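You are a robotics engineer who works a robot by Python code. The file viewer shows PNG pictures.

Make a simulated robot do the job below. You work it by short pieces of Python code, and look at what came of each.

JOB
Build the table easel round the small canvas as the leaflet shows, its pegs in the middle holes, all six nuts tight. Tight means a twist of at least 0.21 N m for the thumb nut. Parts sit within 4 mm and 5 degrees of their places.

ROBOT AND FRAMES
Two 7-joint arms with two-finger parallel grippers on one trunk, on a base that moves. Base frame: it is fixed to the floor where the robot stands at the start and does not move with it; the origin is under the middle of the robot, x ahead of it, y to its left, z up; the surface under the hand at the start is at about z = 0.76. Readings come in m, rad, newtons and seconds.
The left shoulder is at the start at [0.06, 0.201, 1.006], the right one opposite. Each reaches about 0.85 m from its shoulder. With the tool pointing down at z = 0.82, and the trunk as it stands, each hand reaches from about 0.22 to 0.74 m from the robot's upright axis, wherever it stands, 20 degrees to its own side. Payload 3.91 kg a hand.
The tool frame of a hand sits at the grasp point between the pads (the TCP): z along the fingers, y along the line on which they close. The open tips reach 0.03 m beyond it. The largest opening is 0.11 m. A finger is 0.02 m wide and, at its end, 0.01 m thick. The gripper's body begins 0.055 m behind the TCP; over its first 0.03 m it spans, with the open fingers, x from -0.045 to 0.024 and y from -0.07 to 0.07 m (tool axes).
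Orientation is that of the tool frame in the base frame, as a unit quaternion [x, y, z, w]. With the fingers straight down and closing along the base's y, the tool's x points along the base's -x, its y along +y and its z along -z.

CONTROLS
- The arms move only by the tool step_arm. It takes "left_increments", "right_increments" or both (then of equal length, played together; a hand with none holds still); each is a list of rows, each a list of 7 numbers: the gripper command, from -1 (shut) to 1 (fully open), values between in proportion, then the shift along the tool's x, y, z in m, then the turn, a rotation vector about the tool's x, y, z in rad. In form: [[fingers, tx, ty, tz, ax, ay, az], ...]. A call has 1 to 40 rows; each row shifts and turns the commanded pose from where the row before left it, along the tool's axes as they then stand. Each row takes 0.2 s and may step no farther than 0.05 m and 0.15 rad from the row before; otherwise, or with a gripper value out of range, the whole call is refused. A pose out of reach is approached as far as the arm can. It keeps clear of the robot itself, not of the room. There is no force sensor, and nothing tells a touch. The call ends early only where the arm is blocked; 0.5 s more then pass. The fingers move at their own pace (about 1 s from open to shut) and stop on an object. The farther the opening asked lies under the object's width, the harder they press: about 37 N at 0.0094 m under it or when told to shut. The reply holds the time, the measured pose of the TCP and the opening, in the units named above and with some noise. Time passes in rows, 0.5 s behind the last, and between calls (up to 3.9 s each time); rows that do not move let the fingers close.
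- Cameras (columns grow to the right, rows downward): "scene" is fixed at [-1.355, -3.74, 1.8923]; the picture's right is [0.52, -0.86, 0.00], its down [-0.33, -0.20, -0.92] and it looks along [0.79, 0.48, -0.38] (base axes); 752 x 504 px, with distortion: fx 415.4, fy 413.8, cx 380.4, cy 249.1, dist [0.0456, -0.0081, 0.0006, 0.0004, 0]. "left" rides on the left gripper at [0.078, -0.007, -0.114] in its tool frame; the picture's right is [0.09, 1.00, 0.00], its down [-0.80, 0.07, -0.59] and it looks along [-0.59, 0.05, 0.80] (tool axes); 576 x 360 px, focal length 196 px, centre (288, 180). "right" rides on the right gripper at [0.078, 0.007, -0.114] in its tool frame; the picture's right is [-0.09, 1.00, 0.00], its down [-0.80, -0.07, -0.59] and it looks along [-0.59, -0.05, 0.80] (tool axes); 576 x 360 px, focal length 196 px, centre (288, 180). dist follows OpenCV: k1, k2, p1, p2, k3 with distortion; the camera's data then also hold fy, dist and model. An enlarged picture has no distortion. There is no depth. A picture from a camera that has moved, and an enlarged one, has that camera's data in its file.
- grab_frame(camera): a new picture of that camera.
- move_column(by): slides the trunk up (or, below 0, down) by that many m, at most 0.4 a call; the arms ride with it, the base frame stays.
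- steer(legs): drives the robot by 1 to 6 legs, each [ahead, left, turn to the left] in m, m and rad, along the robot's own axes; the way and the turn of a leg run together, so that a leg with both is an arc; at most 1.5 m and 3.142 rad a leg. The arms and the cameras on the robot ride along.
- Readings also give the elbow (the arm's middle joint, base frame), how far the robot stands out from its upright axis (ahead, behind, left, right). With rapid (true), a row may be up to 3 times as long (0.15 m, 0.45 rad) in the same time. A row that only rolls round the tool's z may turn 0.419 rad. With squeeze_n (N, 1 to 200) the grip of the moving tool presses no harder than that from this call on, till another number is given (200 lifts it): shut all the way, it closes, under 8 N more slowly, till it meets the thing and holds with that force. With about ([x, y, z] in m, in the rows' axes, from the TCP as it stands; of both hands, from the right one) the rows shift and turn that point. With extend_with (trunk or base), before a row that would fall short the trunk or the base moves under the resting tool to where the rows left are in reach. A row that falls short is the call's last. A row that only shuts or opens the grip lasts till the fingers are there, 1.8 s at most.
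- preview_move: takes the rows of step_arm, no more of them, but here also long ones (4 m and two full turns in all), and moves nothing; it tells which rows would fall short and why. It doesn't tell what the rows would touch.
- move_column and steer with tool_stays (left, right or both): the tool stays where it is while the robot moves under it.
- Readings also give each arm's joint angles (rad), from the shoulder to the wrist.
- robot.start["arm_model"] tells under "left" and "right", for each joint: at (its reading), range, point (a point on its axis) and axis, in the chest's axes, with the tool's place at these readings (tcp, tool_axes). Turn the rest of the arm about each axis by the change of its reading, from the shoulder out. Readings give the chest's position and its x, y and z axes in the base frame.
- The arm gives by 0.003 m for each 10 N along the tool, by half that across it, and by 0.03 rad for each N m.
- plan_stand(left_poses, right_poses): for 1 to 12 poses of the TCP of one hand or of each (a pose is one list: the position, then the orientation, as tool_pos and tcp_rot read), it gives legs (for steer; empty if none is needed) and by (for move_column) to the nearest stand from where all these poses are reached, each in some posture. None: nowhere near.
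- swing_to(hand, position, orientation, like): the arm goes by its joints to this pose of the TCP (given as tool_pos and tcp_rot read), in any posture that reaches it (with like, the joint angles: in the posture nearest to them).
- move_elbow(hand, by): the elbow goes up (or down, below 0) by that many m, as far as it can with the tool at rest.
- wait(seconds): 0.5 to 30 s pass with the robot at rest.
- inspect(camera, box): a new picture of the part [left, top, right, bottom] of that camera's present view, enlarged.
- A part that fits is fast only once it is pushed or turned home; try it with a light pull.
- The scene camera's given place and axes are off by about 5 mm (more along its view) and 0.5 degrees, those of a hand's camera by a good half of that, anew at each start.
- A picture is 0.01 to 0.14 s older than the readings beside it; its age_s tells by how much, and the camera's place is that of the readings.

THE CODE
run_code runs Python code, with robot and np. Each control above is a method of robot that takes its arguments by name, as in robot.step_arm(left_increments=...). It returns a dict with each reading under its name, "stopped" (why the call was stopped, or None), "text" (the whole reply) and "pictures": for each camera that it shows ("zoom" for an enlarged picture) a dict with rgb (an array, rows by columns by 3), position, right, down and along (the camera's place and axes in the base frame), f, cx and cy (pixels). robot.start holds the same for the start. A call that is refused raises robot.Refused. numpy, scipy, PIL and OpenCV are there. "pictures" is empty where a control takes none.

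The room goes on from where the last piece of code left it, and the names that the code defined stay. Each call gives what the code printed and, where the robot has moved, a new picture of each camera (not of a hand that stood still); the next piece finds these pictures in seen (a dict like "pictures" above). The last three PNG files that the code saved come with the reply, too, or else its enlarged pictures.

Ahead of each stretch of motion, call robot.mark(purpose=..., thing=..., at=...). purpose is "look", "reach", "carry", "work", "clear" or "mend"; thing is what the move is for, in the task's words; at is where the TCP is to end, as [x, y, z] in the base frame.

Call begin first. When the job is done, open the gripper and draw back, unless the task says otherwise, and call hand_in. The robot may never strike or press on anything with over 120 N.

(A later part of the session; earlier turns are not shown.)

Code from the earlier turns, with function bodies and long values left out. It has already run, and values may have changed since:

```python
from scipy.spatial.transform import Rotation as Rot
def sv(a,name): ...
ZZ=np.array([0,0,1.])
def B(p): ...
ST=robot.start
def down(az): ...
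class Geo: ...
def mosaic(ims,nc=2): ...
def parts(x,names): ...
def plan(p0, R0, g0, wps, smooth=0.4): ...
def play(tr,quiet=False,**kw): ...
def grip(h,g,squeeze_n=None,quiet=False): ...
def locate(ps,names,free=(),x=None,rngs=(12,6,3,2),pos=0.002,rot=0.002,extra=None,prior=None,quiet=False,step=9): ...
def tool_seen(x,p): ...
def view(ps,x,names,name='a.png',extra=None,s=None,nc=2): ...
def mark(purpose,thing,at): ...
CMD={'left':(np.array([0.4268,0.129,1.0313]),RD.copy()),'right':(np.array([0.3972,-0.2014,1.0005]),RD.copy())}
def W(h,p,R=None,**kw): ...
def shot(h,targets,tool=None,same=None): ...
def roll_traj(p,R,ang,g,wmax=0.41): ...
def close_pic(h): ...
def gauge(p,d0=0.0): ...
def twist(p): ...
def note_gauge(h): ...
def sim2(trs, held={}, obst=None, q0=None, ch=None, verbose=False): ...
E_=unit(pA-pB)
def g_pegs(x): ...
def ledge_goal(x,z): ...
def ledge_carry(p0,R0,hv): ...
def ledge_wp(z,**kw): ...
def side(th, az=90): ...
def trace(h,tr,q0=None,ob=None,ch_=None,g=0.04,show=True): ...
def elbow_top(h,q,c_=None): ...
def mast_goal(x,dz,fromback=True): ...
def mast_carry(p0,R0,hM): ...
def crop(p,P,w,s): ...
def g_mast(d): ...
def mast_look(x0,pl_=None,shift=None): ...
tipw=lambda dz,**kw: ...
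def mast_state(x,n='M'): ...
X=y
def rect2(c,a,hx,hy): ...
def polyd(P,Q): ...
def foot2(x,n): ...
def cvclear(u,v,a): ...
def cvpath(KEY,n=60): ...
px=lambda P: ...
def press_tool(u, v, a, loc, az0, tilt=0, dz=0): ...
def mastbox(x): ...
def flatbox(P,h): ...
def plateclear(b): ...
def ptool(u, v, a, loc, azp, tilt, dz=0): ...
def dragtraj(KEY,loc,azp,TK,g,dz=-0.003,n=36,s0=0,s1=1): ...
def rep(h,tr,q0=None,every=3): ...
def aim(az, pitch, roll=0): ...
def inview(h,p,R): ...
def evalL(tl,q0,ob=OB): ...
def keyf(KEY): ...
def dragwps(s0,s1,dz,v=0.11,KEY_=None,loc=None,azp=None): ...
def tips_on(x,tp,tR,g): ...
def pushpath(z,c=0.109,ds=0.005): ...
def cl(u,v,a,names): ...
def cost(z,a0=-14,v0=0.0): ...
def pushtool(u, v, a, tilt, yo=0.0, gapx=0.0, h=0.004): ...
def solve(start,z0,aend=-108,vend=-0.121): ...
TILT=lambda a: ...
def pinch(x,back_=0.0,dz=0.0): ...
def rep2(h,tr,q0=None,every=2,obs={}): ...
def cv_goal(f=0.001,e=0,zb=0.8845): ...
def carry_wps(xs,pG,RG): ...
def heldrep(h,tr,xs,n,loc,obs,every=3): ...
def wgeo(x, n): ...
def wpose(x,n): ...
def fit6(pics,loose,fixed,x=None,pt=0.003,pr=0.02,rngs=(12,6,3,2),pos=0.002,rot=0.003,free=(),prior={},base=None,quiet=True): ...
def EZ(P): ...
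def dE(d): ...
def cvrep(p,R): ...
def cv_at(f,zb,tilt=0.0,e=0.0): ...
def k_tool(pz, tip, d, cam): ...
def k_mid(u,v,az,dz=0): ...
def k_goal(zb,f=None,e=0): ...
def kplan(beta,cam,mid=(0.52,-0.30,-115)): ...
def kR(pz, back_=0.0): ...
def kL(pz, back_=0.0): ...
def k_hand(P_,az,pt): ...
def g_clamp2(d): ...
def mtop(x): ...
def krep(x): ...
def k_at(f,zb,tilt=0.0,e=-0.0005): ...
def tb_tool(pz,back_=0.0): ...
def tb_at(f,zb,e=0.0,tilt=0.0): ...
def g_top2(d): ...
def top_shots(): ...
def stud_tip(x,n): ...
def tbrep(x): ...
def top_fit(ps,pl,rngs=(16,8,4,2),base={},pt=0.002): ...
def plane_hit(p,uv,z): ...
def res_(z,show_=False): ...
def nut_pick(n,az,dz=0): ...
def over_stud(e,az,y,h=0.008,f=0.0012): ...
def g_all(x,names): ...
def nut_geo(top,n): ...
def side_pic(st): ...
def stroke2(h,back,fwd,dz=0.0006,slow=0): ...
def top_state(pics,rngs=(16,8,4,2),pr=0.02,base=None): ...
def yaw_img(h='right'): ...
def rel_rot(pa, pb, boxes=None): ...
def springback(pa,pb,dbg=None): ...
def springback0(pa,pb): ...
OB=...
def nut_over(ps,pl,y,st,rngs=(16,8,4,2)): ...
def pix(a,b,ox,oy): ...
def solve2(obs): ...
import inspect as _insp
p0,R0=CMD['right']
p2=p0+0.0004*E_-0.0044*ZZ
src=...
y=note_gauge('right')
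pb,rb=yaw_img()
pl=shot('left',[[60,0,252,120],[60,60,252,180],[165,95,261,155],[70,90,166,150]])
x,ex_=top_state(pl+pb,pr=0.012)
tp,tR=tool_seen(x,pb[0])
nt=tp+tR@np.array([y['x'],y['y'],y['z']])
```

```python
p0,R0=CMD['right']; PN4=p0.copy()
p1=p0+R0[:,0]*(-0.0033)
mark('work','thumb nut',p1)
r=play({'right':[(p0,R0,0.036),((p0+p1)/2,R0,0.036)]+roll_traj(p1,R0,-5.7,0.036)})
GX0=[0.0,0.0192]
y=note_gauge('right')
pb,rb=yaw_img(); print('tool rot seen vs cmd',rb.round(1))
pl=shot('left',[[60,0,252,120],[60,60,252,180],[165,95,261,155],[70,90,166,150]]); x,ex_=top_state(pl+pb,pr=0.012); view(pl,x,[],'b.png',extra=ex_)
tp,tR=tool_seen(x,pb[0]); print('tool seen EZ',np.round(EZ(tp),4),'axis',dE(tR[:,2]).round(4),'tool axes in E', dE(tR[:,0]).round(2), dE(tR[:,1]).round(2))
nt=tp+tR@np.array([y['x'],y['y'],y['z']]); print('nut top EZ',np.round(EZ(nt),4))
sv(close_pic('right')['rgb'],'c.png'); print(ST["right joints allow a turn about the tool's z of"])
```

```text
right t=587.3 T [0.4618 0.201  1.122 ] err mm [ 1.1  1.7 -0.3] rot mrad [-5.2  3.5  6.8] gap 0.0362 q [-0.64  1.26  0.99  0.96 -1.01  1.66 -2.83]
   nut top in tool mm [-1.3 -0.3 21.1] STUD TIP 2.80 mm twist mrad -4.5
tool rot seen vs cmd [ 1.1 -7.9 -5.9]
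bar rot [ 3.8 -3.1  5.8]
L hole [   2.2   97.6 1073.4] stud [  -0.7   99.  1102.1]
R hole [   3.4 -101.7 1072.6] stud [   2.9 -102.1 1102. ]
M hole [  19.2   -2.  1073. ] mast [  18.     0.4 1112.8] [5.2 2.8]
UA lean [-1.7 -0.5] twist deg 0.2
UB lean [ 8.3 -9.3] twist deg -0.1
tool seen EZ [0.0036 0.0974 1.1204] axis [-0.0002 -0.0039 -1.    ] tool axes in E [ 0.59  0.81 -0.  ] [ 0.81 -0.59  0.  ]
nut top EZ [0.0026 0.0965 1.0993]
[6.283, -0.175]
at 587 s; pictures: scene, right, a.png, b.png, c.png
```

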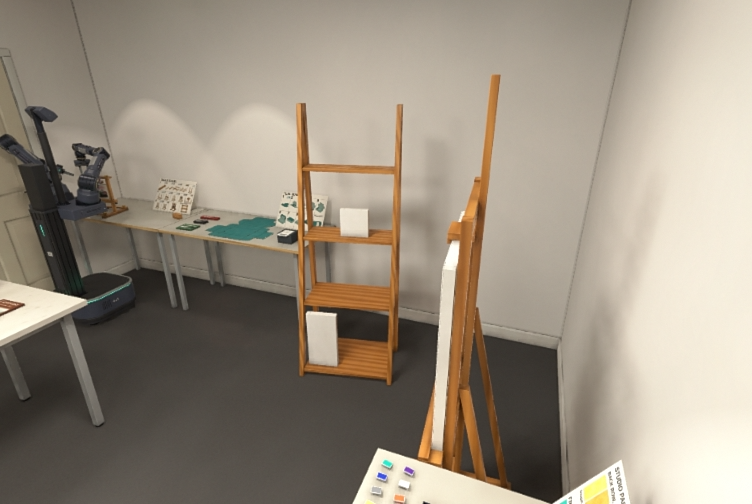

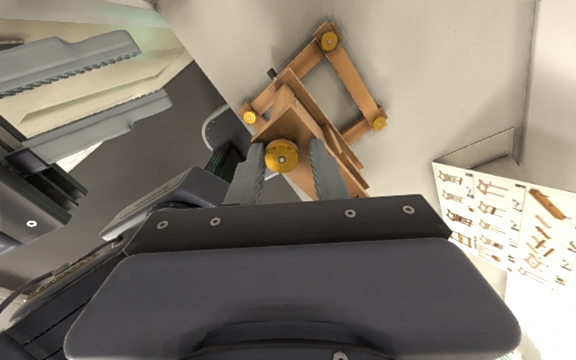

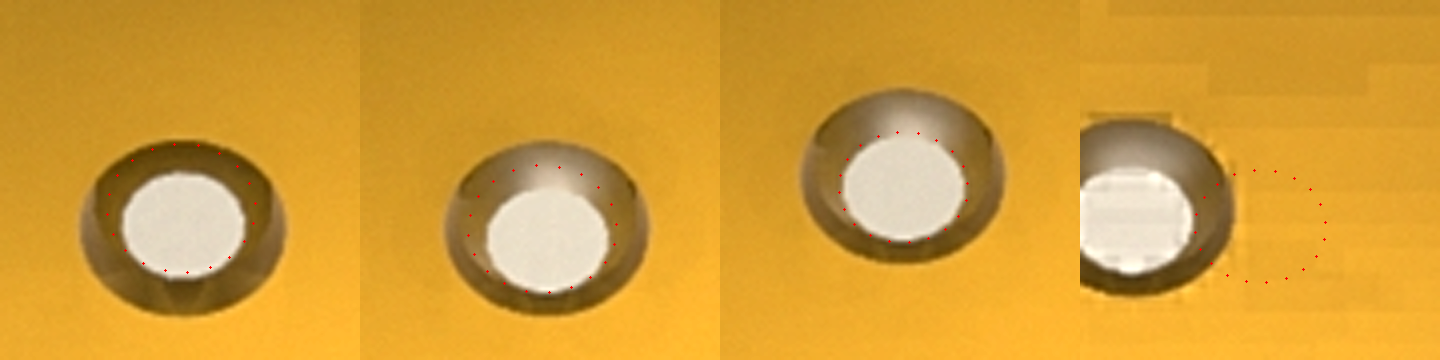

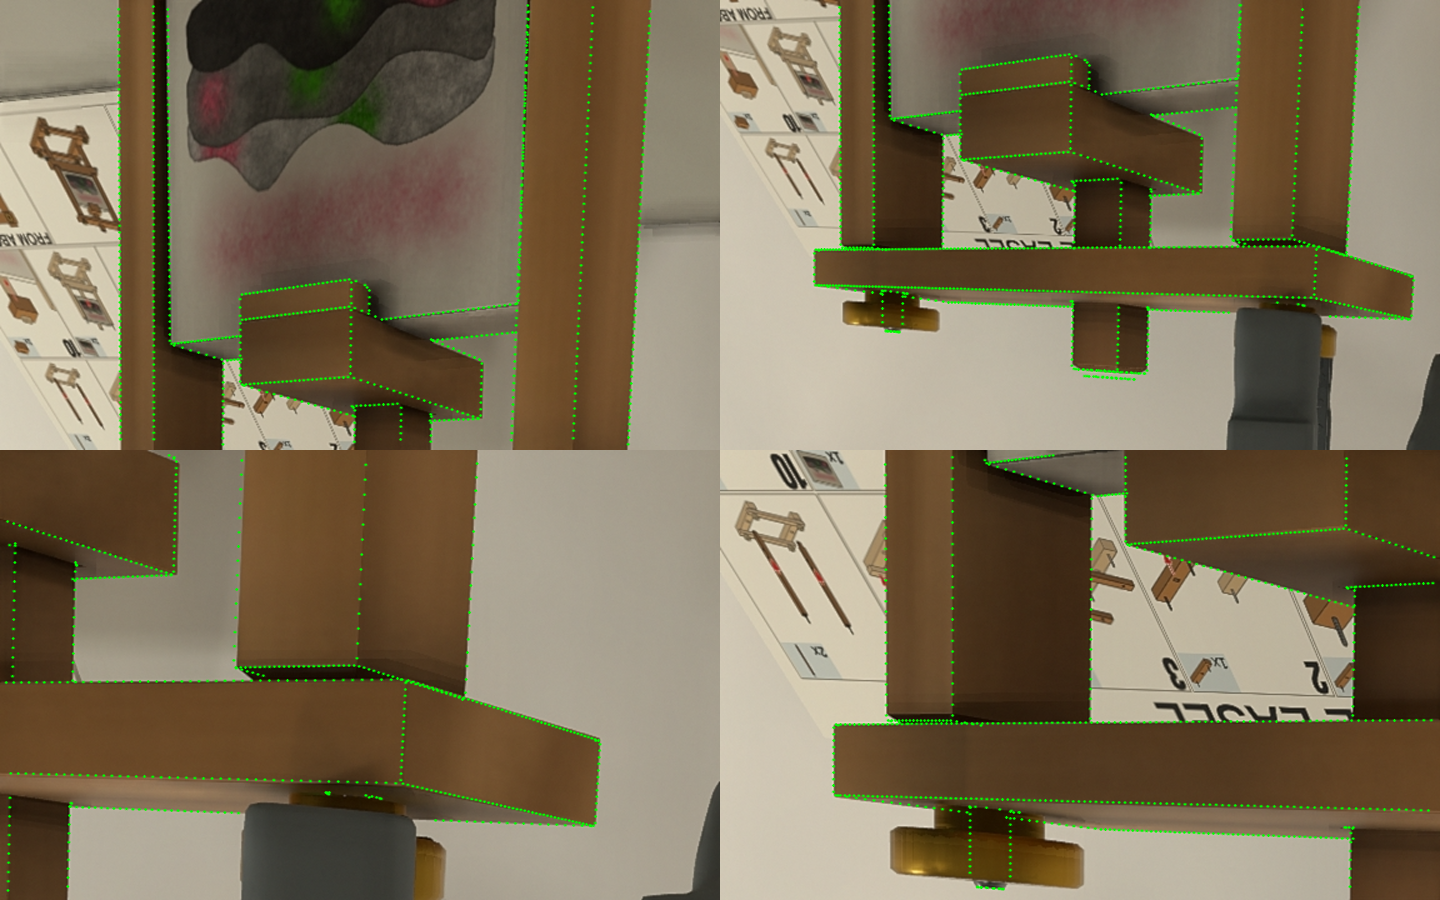

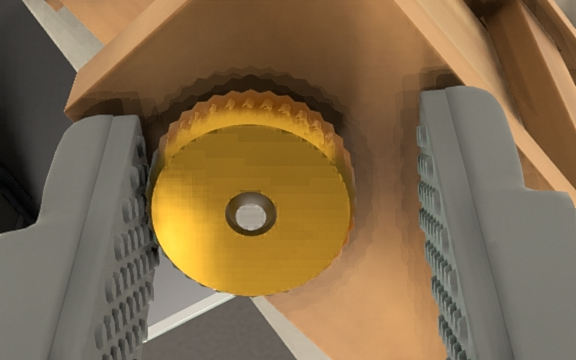

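```python
src2=src.replace("y=0,z=GX0[1]","y=GX0[2],z=GX0[1]").replace("'y':0.001","'y':0.003"); exec(src2)
GX0=[-0.001,0.0192,-0.0045]
y=note_gauge('right')
nt=tp+tR@np.array([y['x'],y['y'],y['z']]); print('nut top EZ',np.round(EZ(nt),4))
print(y)
```

```text
nut top in tool mm [-1.1 -4.5 19.7] STUD TIP 0.65 mm twist mrad -4.5
nut top EZ [-0.0007  0.0991  1.1007]
{'x': -0.0010637519441576463, 'y': -0.00452628355375796, 'z': 0.019658160544738474, 'd': np.float64(0.0006499999999999718)}
at 587 s; pictures: a.png
```

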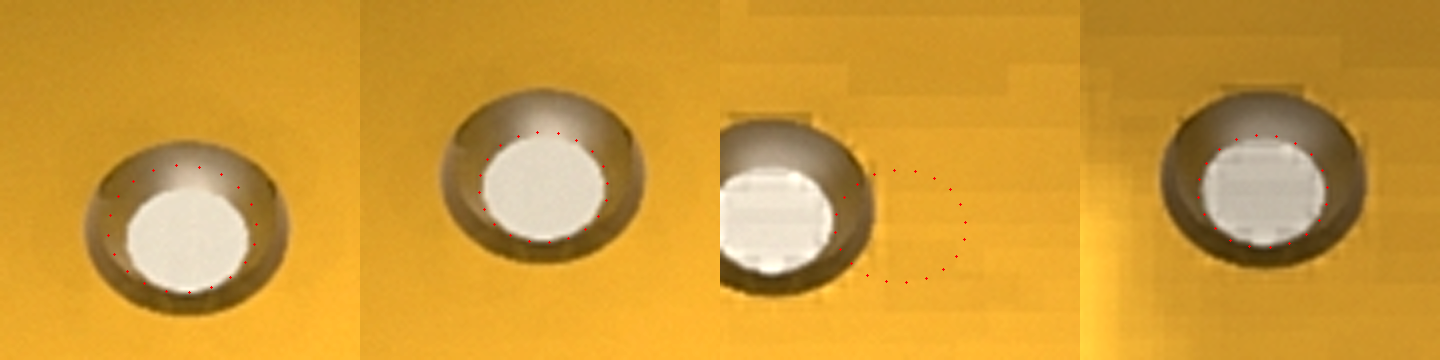

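```python
p0,R0=CMD['right']; p1=p0+R0[:,0]*y['x']+R0[:,1]*y['y']
fwd,slow=5.1,0.9
fast=fwd-slow; n=int(np.ceil((fast-0.2)/0.41)); inc=[0.2]+[(fast-0.2)/n]*n+[0.28]; m=int(np.ceil((slow-0.28)/0.16)); inc+=list(np.linspace(1.3,0.7,m)*(slow-0.28)/m)
mark('work','thumb nut',p1)
r=play({'right':[((p0+p1)/2,R0,0.036),(p1,R0,0.036),(p1,R0,0.0)]+[(p1,R0@Rot.from_rotvec([0,0,t]).as_matrix(),0.0) for t in np.cumsum(inc)]})
GX0=[-0.0005,0.0195,0.0]
y=note_gauge('right')
pb,rb=yaw_img(); print('tool rot seen vs cmd',rb.round(1))
pl=shot('left',[[60,0,252,120],[60,60,252,180],[165,95,261,155],[70,90,166,150]]); x,ex_=top_state(pl+pb,pr=0.012); view(pl,x,[],'b.png',extra=ex_)
sv(close_pic('right')['rgb'],'c.png'); print(ST["right joints allow a turn about the tool's z of"])
```

```text
right t=592.2 T [0.456  0.2022 1.1211] err mm [-0.2  1.8 -1.2] rot mrad [-3.3  3.5 10.1] gap 0.0249 q [-0.95  1.07  0.17  0.97 -0.32  1.43  1.99]
   nut top in tool mm [ 0.5 -0.  18.8] STUD TIP 1.15 mm twist mrad -6.1
tool rot seen vs cmd [ 2.2 -2.  -9. ]
bar rot [ 4.4 -4.4  3.3]
L hole [   0.2   99.7 1073.8] stud [   0.5   98.2 1101.9]
R hole [   0.8  -99.5 1072.9] stud [   0.8 -101.3 1102.1]
M hole [  16.9    0.2 1073.4] mast [  17.     0.  1113.2] [ 6.  -2.8]
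UA lean [ 1.7 -3.2] twist deg -1.6
UB lean [ 1.8 -6.7] twist deg -0.1
[1.222, -5.236]
at 592 s; pictures: scene, right, a.png, b.png, c.png
```

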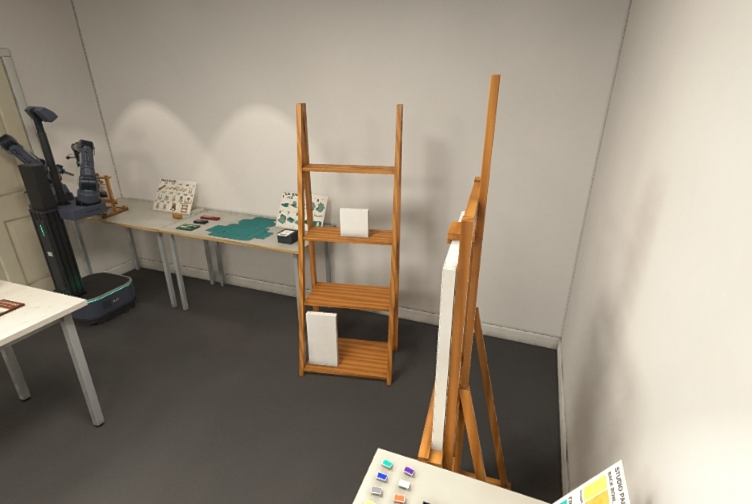

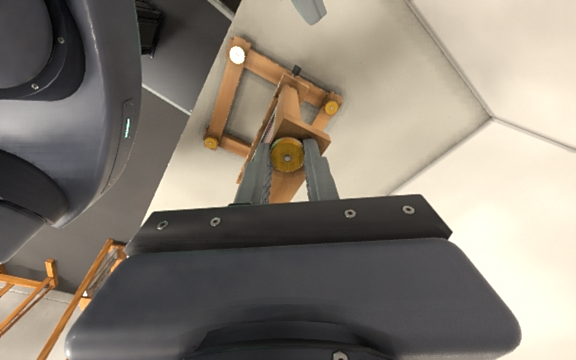

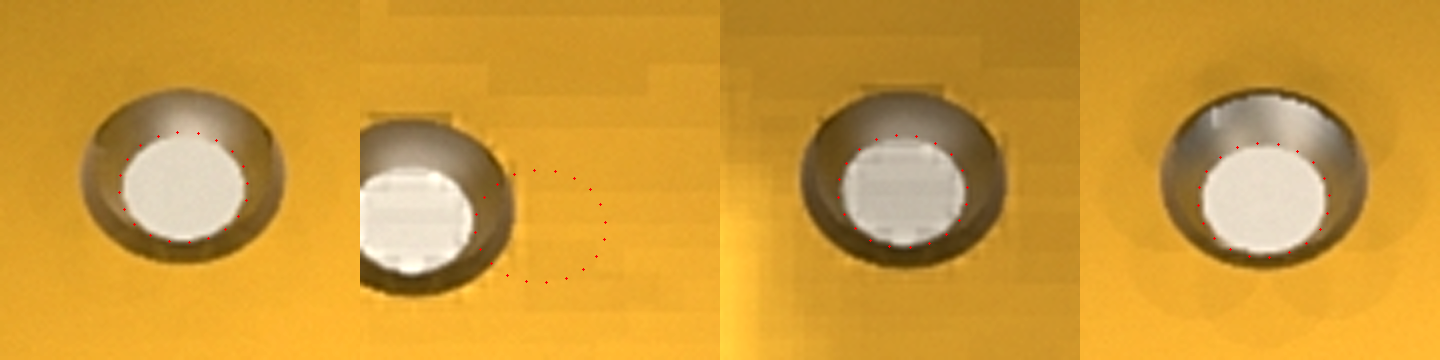

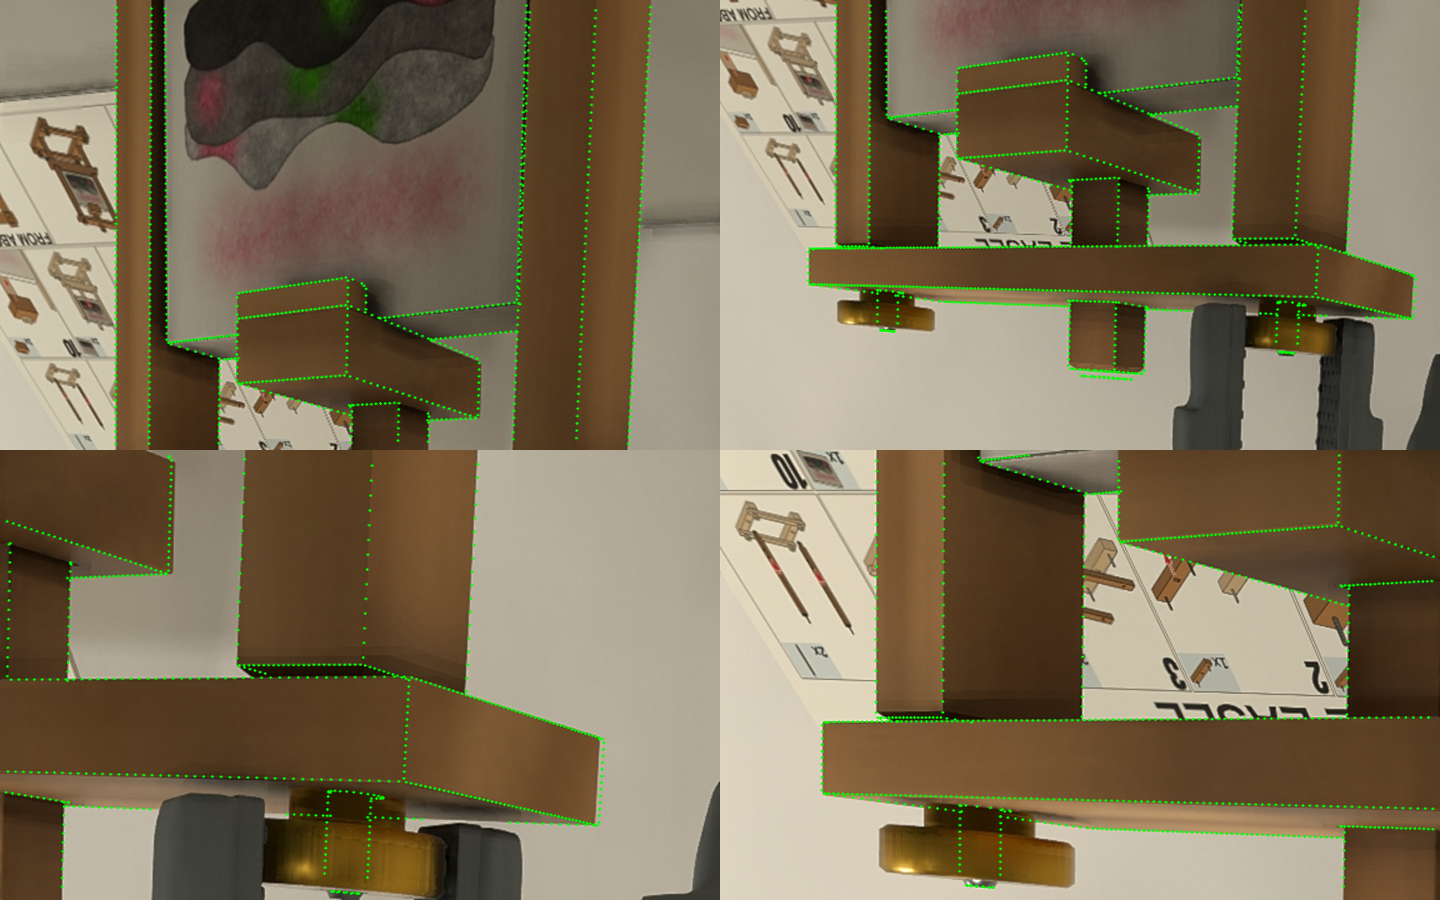

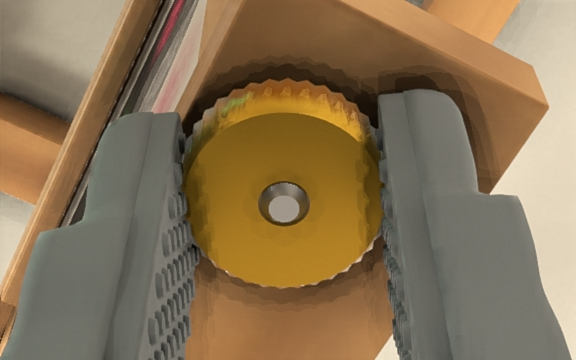

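```python
def avg_tw(n=8):
    v=[twist(shot('right',[[240,124,336,184]])[0]) for i in range(n)]; print('twist',v,'mean %.1f'%np.mean(v)); return np.mean(v)
t0=avg_tw(); c0=close_pic('right')
p0,R0=CMD['right']; mark('work','thumb nut',p0)
r=play({'right':[(p0,R0@Rot.from_rotvec([0,0,t]).as_matrix(),0.0) for t in (0.13,0.26,0.35,0.40)]})
t1=avg_tw(); c1=close_pic('right')
y=note_gauge('right')
pa,ra=yaw_img(); print('tool rot seen vs cmd',ra.round(1))
pl=shot('left',[[60,0,252,120],[60,60,252,180],[165,95,261,155],[70,90,166,150]]); x,ex_=top_state(pl+pa,pr=0.012); view(pl,x,[],'b.png',extra=ex_)
sv(mosaic([c0['rgb'],c1['rgb']],2),'c.png')
```

```text
twist [-6.1, -6.1, -6.1, -6.1, -6.1, -6.1, -6.1, -6.1] mean -6.1
right t=593.2 T [0.4563 0.2019 1.1213] err mm [ 0.1  1.4 -1. ] rot mrad [-0.1  3.4 12. ] gap 0.0249 q [-0.97  1.06  0.12  0.97 -0.28  1.42  2.36]
twist [-11.4, -11.4, -11.4, -11.4, -11.4, -11.4, -11.4, -11.4] mean -11.4
   nut top in tool mm [ 0.5 -0.1 18.9] STUD TIP 1.10 mm twist mrad -11.4
tool rot seen vs cmd [  1.9  -2.8 -12.8]
bar rot [ 4.7 -4.2  2.7]
L hole [   0.6   99.4 1073.7] stud [   0.6   98.1 1102. ]
R hole [   1.1  -99.9 1072.8] stud [   1.2 -101.8 1102.1]
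M hole [  17.3   -0.2 1073.3] mast [  17.1   -0.  1113.2] [ 6.2 -3. ]
UA lean [ 2.  -3.4] twist deg -1.5
UB lean [ 3.1 -8.3] twist deg -0.1
at 593 s; pictures: scene, right, a.png, b.png, c.png
```

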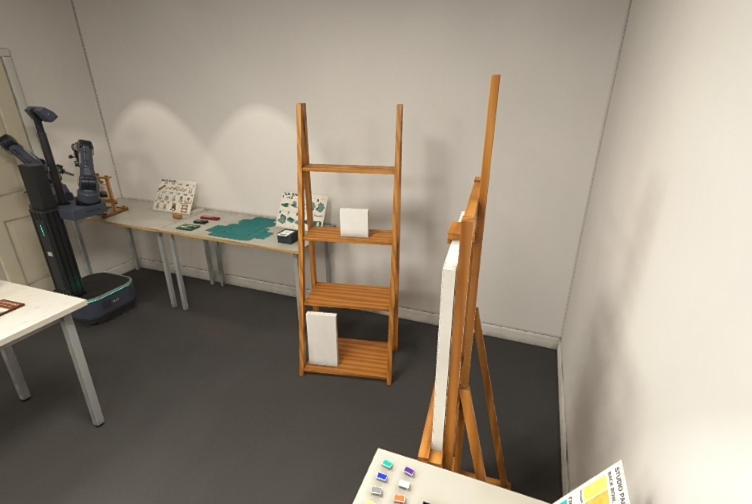

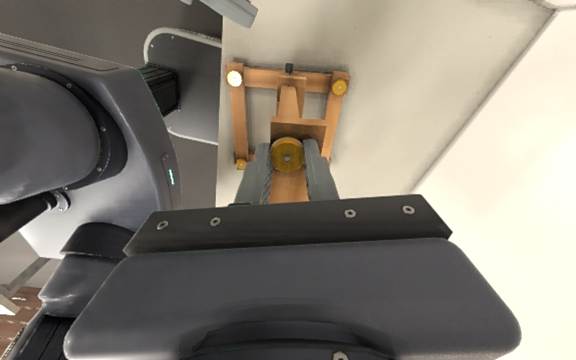

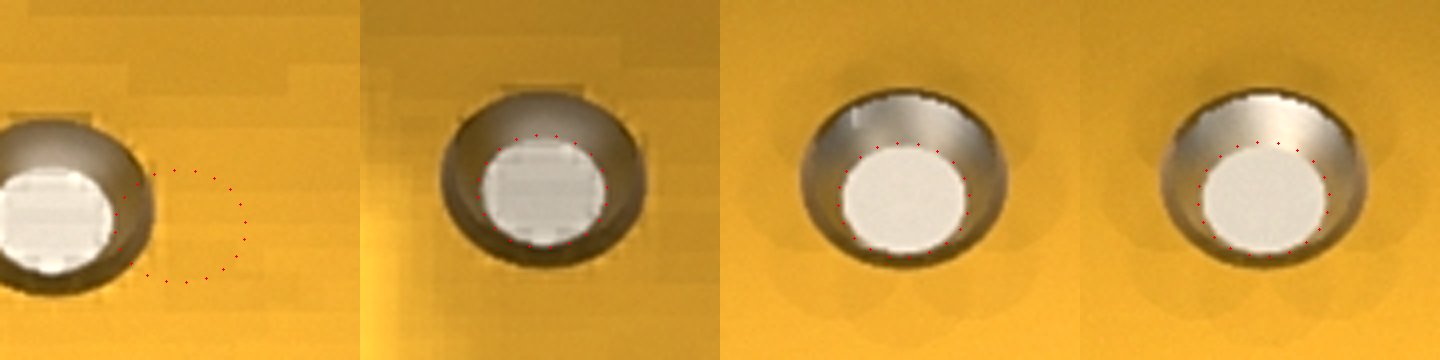

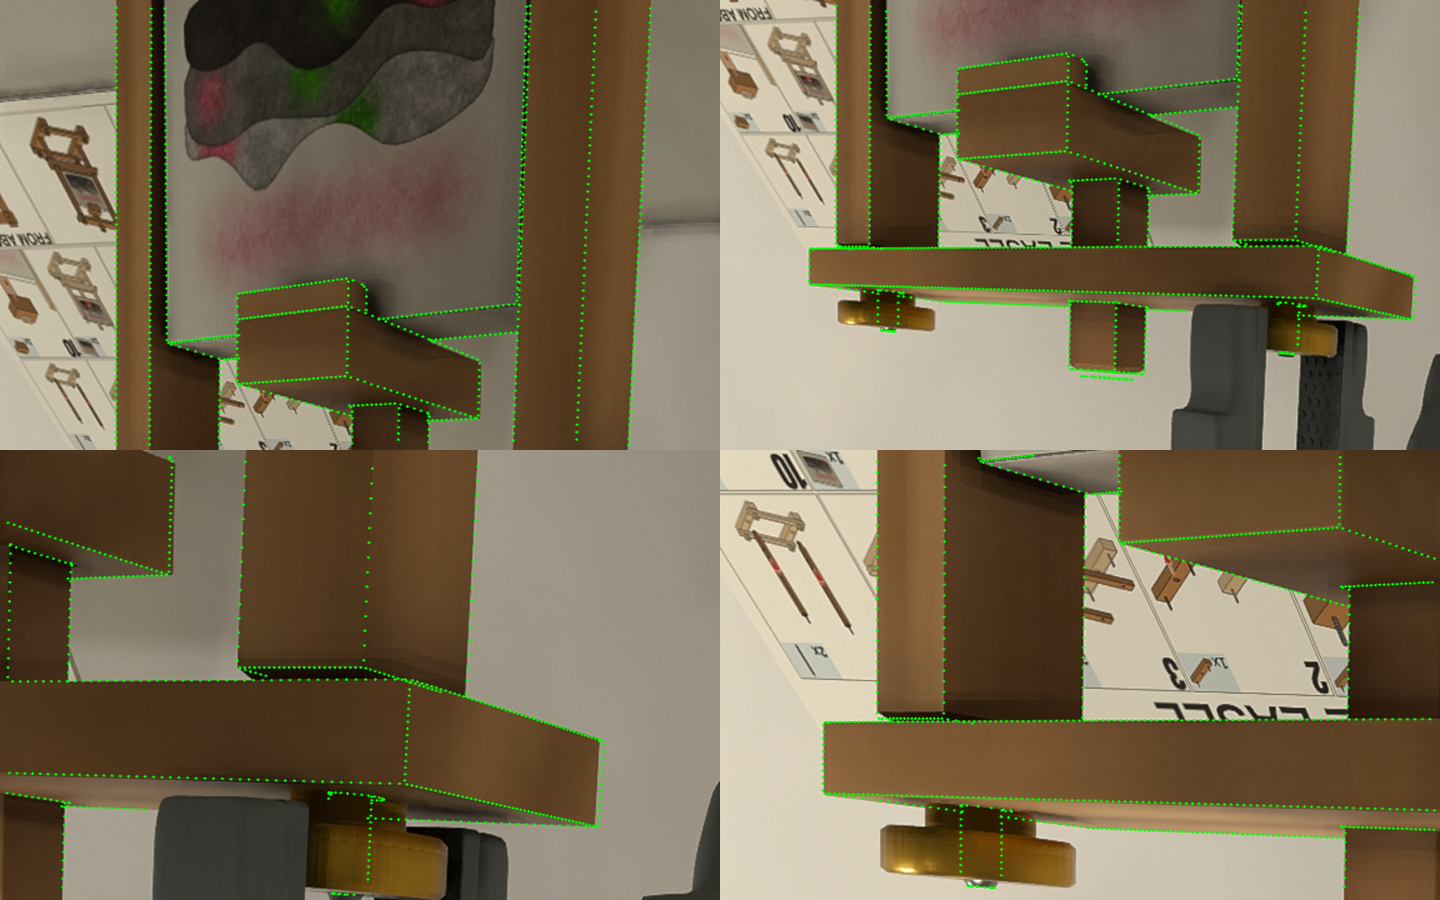

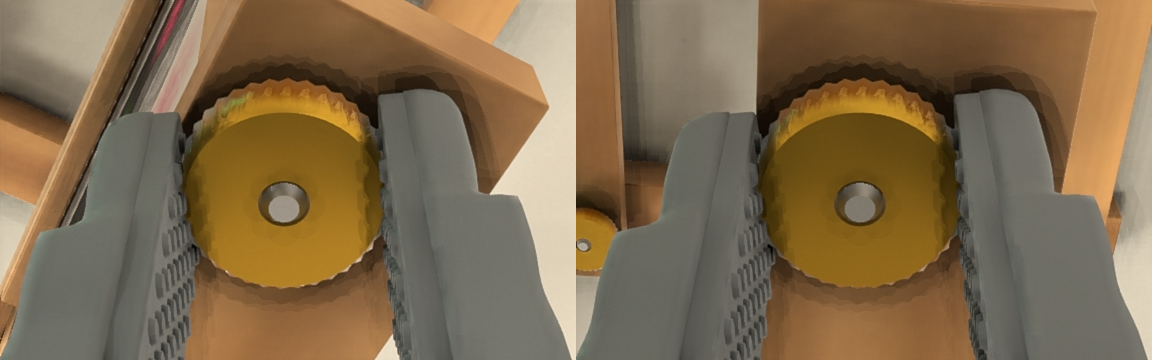

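```python
mark('clear','thumb nut',CMD['right'][0])
grip('right',0.045); pb,rb=yaw_img(); print('tool rot seen vs cmd',rb.round(1)); sb=springback(pa,pb); print('torque N m',sb/30)
pl=shot('left',[[60,0,252,120],[60,60,252,180],[165,95,261,155],[70,90,166,150]]); x,ex_=top_state(pl+pb,pr=0.012); view(pl,x,[],'b.png',extra=ex_)
```

```text
right t=594.0 T [0.4563 0.2017 1.1213] err mm [ 0.1  1.2 -1. ] rot mrad [-1.6  4.8  2.1] gap 0.045 q [-0.97  1.06  0.11  0.97 -0.27  1.42  2.37]
tool rot seen vs cmd [ 3.5 -3.1 -1.6]
45 rot (tool axes) mrad [ 0.8 -0.9 11.2] +- [0.3 0.5 0.4] shift mm [0.3 0.6 0.9] med 0.12
torque N m 0.3719001741443338
bar rot [ 1.5 -5.   4.8]
L hole [   0.8   99.6 1073.7] stud [   0.7   98.5 1102. ]
R hole [   1.8  -99.7 1073.4] stud [   1.2 -100.4 1102. ]
M hole [  17.7   -0.  1073.7] mast [  17.4    0.6 1113.5] [ 6.9 -1.3]
UA lean [ 2.3 -2. ] twist deg -1.5
UB lean [ 3.4 -3.7] twist deg -0.1
at 594 s; pictures: scene, right, b.png
```

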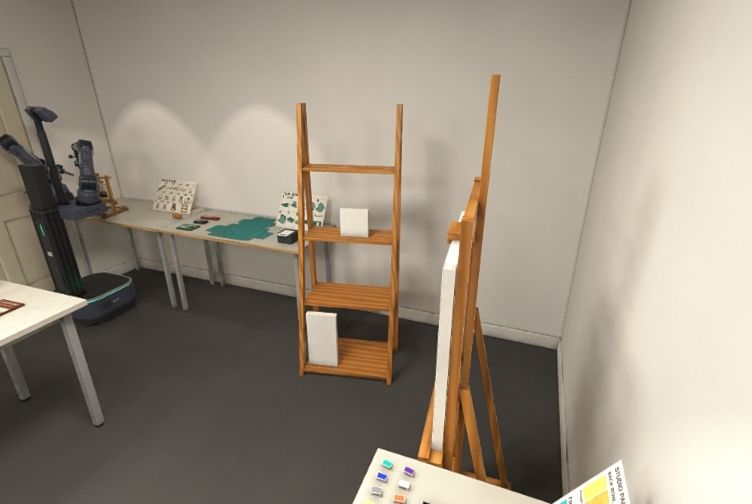

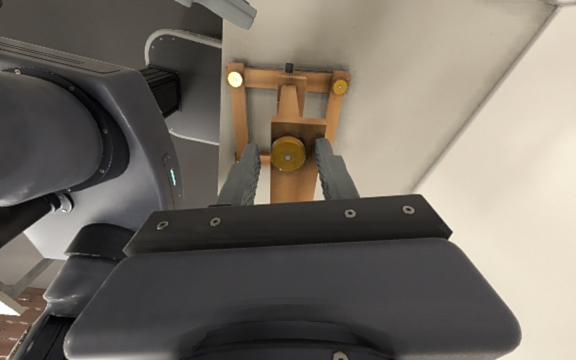

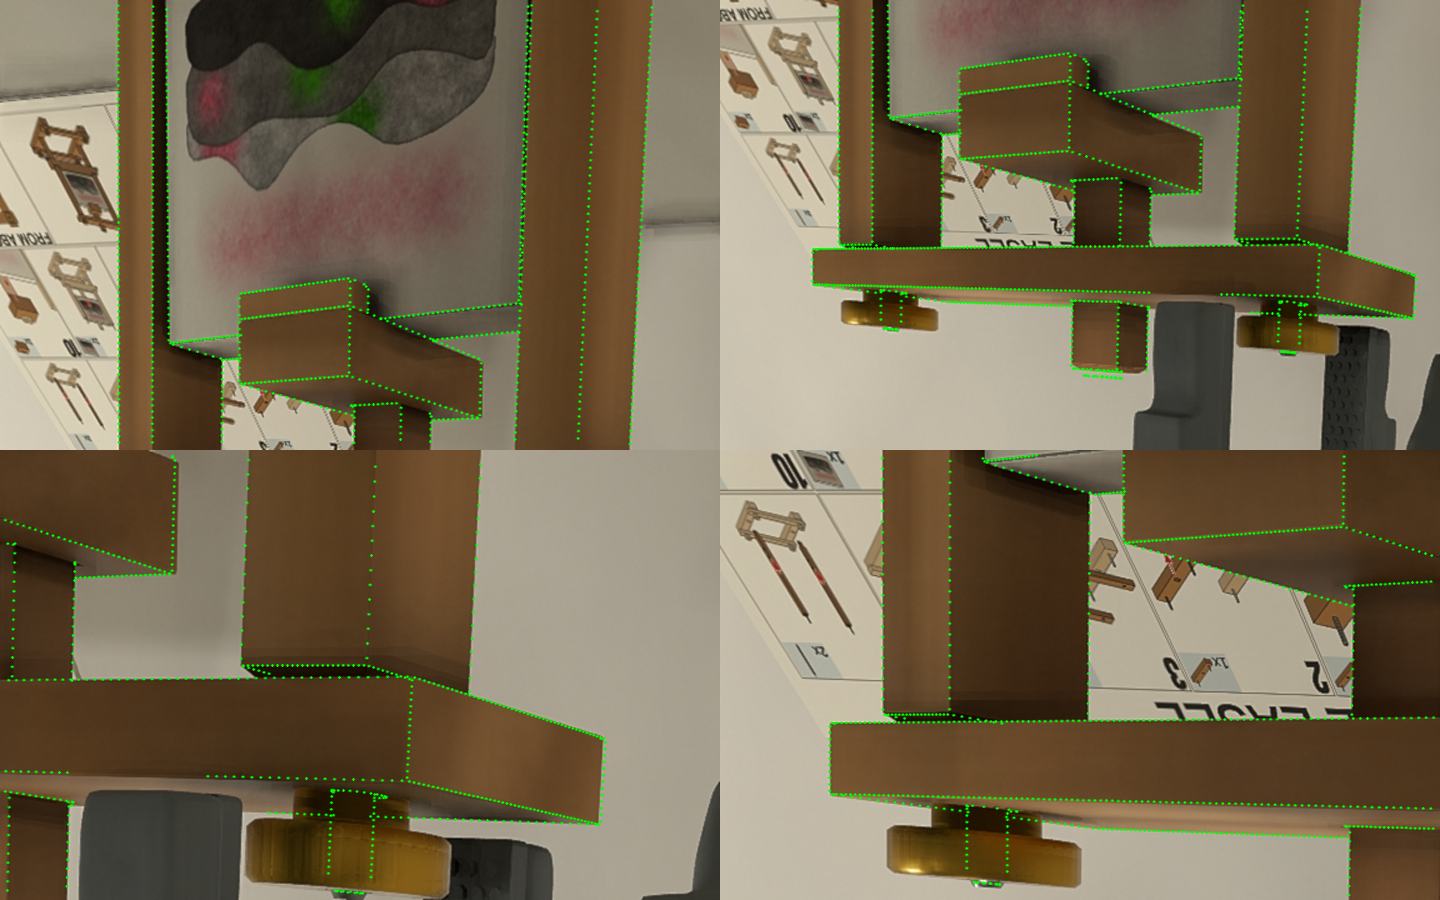

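```python
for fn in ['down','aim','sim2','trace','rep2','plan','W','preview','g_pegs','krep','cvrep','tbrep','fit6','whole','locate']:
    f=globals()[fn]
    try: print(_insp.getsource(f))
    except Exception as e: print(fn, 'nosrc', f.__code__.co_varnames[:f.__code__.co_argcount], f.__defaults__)
print(OB if len(str(OB))<1500 else type(OB))
ps=shot('right',[[210,40,370,140],[260,50,320,88]]); sv(mosaic([p['rgb'] for p in ps],2),'a.png')
ps=shot('left',[[0,0,576,360]]); sv(ps[0]['rgb'],'b.png')
```

```text
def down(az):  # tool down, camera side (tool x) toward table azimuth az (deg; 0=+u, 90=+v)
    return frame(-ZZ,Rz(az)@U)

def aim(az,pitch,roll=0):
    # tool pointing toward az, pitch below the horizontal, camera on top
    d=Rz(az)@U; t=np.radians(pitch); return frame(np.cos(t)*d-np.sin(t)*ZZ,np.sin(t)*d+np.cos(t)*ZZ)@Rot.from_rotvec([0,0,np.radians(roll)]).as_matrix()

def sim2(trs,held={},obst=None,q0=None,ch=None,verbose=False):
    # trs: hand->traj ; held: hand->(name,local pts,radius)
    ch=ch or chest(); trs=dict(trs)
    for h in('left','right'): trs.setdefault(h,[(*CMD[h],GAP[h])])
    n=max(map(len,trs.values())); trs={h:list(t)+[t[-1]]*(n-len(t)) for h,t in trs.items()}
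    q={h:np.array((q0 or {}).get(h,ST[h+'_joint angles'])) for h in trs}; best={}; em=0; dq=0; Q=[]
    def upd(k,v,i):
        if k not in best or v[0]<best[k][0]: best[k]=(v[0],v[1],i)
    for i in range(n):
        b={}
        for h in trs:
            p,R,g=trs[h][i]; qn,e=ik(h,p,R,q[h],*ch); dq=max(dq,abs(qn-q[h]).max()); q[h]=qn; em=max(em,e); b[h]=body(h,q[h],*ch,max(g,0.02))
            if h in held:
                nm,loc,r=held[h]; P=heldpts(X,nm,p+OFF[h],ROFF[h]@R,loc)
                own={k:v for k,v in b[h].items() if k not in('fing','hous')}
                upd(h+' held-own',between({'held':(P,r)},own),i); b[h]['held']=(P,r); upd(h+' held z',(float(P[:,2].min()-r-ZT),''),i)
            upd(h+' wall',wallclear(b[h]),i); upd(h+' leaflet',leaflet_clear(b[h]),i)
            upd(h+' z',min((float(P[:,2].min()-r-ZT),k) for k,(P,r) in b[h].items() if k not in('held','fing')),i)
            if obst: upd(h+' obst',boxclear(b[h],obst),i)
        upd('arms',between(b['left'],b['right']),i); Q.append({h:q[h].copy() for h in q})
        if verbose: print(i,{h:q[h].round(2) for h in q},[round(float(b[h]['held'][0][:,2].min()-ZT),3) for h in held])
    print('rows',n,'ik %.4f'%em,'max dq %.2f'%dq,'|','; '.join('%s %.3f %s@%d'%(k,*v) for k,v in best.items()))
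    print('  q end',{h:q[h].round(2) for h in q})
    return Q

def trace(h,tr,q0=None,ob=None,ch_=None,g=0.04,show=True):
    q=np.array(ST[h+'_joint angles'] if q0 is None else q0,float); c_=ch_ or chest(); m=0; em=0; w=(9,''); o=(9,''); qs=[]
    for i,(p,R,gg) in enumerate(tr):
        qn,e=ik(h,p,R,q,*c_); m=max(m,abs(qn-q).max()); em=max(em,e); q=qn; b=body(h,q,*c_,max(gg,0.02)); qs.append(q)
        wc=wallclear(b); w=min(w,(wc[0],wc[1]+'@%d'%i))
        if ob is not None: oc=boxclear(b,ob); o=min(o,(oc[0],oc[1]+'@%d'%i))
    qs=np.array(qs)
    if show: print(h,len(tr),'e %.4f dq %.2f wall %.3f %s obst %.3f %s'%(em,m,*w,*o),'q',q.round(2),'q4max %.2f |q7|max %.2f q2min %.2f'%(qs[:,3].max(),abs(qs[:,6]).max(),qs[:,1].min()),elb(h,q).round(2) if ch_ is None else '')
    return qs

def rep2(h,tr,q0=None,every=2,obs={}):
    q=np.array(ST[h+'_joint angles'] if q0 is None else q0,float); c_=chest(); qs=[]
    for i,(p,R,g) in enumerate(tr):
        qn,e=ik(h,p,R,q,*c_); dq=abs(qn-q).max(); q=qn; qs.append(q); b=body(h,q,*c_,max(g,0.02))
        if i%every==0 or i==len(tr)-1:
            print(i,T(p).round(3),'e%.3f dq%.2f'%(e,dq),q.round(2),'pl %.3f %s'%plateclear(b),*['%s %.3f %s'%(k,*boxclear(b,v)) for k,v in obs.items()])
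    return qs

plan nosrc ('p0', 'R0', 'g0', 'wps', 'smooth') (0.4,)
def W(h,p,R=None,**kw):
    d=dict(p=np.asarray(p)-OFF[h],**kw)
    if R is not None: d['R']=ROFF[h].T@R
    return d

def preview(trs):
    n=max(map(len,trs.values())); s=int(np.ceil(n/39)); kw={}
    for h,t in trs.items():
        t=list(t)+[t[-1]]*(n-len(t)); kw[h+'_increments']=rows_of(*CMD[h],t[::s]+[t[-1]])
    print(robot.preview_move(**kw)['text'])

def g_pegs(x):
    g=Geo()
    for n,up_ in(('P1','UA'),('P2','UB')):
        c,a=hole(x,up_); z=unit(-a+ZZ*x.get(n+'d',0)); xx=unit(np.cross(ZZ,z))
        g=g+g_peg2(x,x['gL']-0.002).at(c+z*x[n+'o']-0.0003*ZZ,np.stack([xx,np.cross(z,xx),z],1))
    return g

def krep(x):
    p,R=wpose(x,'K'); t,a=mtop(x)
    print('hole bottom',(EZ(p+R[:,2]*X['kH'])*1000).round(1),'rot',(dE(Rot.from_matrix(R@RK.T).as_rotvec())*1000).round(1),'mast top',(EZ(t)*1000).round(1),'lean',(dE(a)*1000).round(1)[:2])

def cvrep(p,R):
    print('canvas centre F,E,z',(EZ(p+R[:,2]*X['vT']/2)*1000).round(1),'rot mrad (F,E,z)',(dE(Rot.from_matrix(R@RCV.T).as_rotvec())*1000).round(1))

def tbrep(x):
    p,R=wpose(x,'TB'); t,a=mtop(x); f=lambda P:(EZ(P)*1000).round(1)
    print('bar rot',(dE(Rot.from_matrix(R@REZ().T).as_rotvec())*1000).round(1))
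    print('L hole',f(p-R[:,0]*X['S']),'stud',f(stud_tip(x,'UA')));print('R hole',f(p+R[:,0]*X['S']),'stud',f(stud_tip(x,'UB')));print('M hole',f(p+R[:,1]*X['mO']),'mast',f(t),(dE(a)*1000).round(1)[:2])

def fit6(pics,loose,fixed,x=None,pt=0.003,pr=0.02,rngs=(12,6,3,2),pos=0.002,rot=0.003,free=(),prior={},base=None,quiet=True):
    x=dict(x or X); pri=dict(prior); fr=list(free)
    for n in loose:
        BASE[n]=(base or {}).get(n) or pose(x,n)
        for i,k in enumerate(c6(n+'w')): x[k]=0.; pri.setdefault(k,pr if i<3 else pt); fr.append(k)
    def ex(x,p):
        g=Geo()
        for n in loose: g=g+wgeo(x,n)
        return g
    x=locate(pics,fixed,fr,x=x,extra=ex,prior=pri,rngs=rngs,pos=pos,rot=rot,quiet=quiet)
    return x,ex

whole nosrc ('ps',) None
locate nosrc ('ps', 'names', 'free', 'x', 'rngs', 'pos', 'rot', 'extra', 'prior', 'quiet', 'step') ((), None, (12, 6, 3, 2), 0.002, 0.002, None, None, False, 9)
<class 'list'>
at 594 s; pictures: a.png, b.png
```

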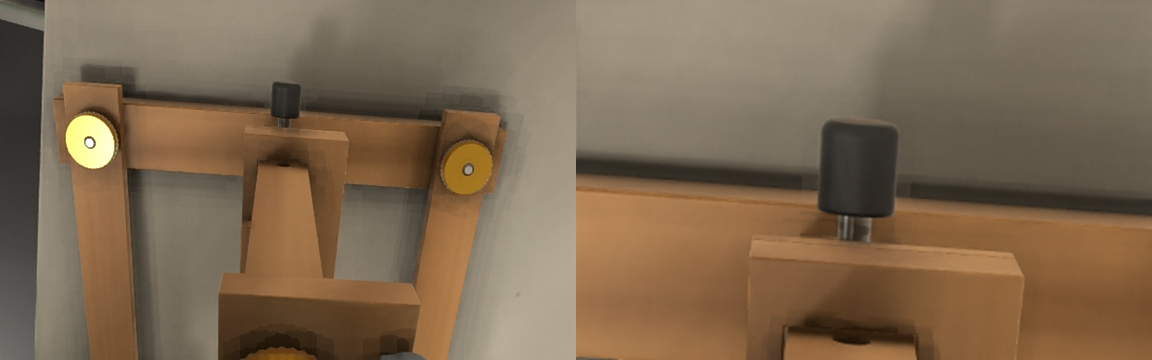

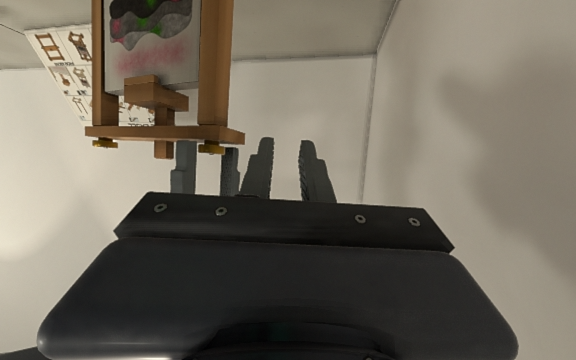

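```python
print({k:round(float(v),4) for k,v in X.items() if k.startswith('P1') or k.startswith('P2') or k.startswith('g')})
pz=shot('right',[[260,50,356,110]])+pb
xx=dict(x)
def exp_(x,p):
    g=Geo()
    for n in ['TB','UA','UB','LD','CV']: g=g+wgeo(x,n)
    return g+g_pegs(x)
x2=locate(pz,['A','B','C1','C2'],['P1o'],x=xx,extra=exp_,prior={'P1o':0.003},rngs=(10,5,3,2),pos=0.0015,rot=0.003,quiet=True)
print('P1o',X['P1o'],'->',x2['P1o']); view(pz[:1],x2,[],'a.png',extra=exp_)
p0,R0=CMD['right']
for (u,v,z,az,pit) in [(0.40,-0.12,1.15,-110,90),(0.38,-0.13,1.13,-120,90),(0.42,-0.14,1.13,-105,90)]:
    R1=down(az); tr=plan(p0,R0,0.045,[dict(p=p0+0.045*ZZ,v=0.12,g=0.06),dict(p=p0+0.06*ZZ-0.08*E_,R=R0@Rot.from_rotvec([0,0,-1.2]).as_matrix(),v=0.25,g=0.08),W('right',B([u,v,z]),R1,v=0.25,g=0.08)])
    print(u,v,z,az,len(tr)); 
    EO=parts(X,['TB','CV','LD','UA','UB','M','K']).box
    sim2({'right':tr},obst=EO)
```

```text
{'gH': 0.0143, 'gR': 0.0068, 'gL': 0.0473, 'gr': 0.0029, 'P1u': 0.5961, 'P1v': -0.5577, 'P1z': 0.8264, 'P1a': 0.0, 'P1r': -0.0056, 'P1p': 0.0032, 'P2u': 0.586, 'P2v': -0.5965, 'P2z': 0.8265, 'P2a': 0.0, 'P2r': -0.0015, 'P2p': 0.0008, 'P1hrx': 0.0032, 'P1hry': -0.0003, 'P1hrz': -0.0077, 'P1htx': 0.0058, 'P1hty': -0.0001, 'P1htz': 0.0238, 'P2hrx': 0.0, 'P2hry': 0.0, 'P2hrz': 0.0037, 'P2htx': 0.0061, 'P2hty': 0.0001, 'P2htz': 0.026, 'P1o': 0.015, 'P2o': 0.0141, 'P1d': -0.02, 'P2d': -0.02}
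P1o 0.015016127888546256 -> 0.014624772666626706
0.4 -0.12 1.15 -110 23
rows 23 ik 0.0001 max dq 0.19 | right wall 0.130 cam/left@0; right leaflet 0.389 fing@20; right z 0.318 upper@22; right obst 0.011 fing/0@0; left wall 0.040 wrist/left@0; left leaflet 0.613 fing@0; left z 0.318 upper@0; left obst 0.059 fing/0@0; arms 0.070 box-cam@0
  q end {'right': array([-0.1 ,  0.19,  0.63,  1.99, -0.38,  1.26, -0.32]), 'left': array([ 0.06, -0.45, -0.82,  2.44,  0.85,  0.56, -2.01])}
0.38 -0.13 1.13 -120 21
rows 21 ik 0.0001 max dq 0.20 | right wall 0.130 cam/left@0; right leaflet 0.396 fing@18; right z 0.318 upper@20; right obst 0.011 fing/0@0; left wall 0.040 wrist/left@0; left leaflet 0.613 fing@0; left z 0.318 upper@0; left obst 0.059 fing/0@0; arms 0.070 box-cam@0
  q end {'right': array([-0.12,  0.13,  0.59,  2.1 , -0.36,  1.19, -0.16]), 'left': array([ 0.06, -0.45, -0.82,  2.44,  0.85,  0.56, -2.01])}
0.42 -0.14 1.13 -105 23
rows 23 ik 0.0001 max dq 0.20 | right wall 0.130 cam/left@0; right leaflet 0.360 fing@22; right z 0.318 upper@22; right obst 0.011 fing/0@0; left wall 0.040 wrist/left@0; left leaflet 0.613 fing@0; left z 0.318 upper@0; left obst 0.059 fing/0@0; arms 0.070 box-cam@0
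  q end {'right': array([-0.01,  0.22,  0.63,  2.01, -0.43,  1.21, -0.47]), 'left': array([ 0.06, -0.45, -0.82,  2.44,  0.85,  0.56, -2.01])}
at 594 s; pictures: a.png
```

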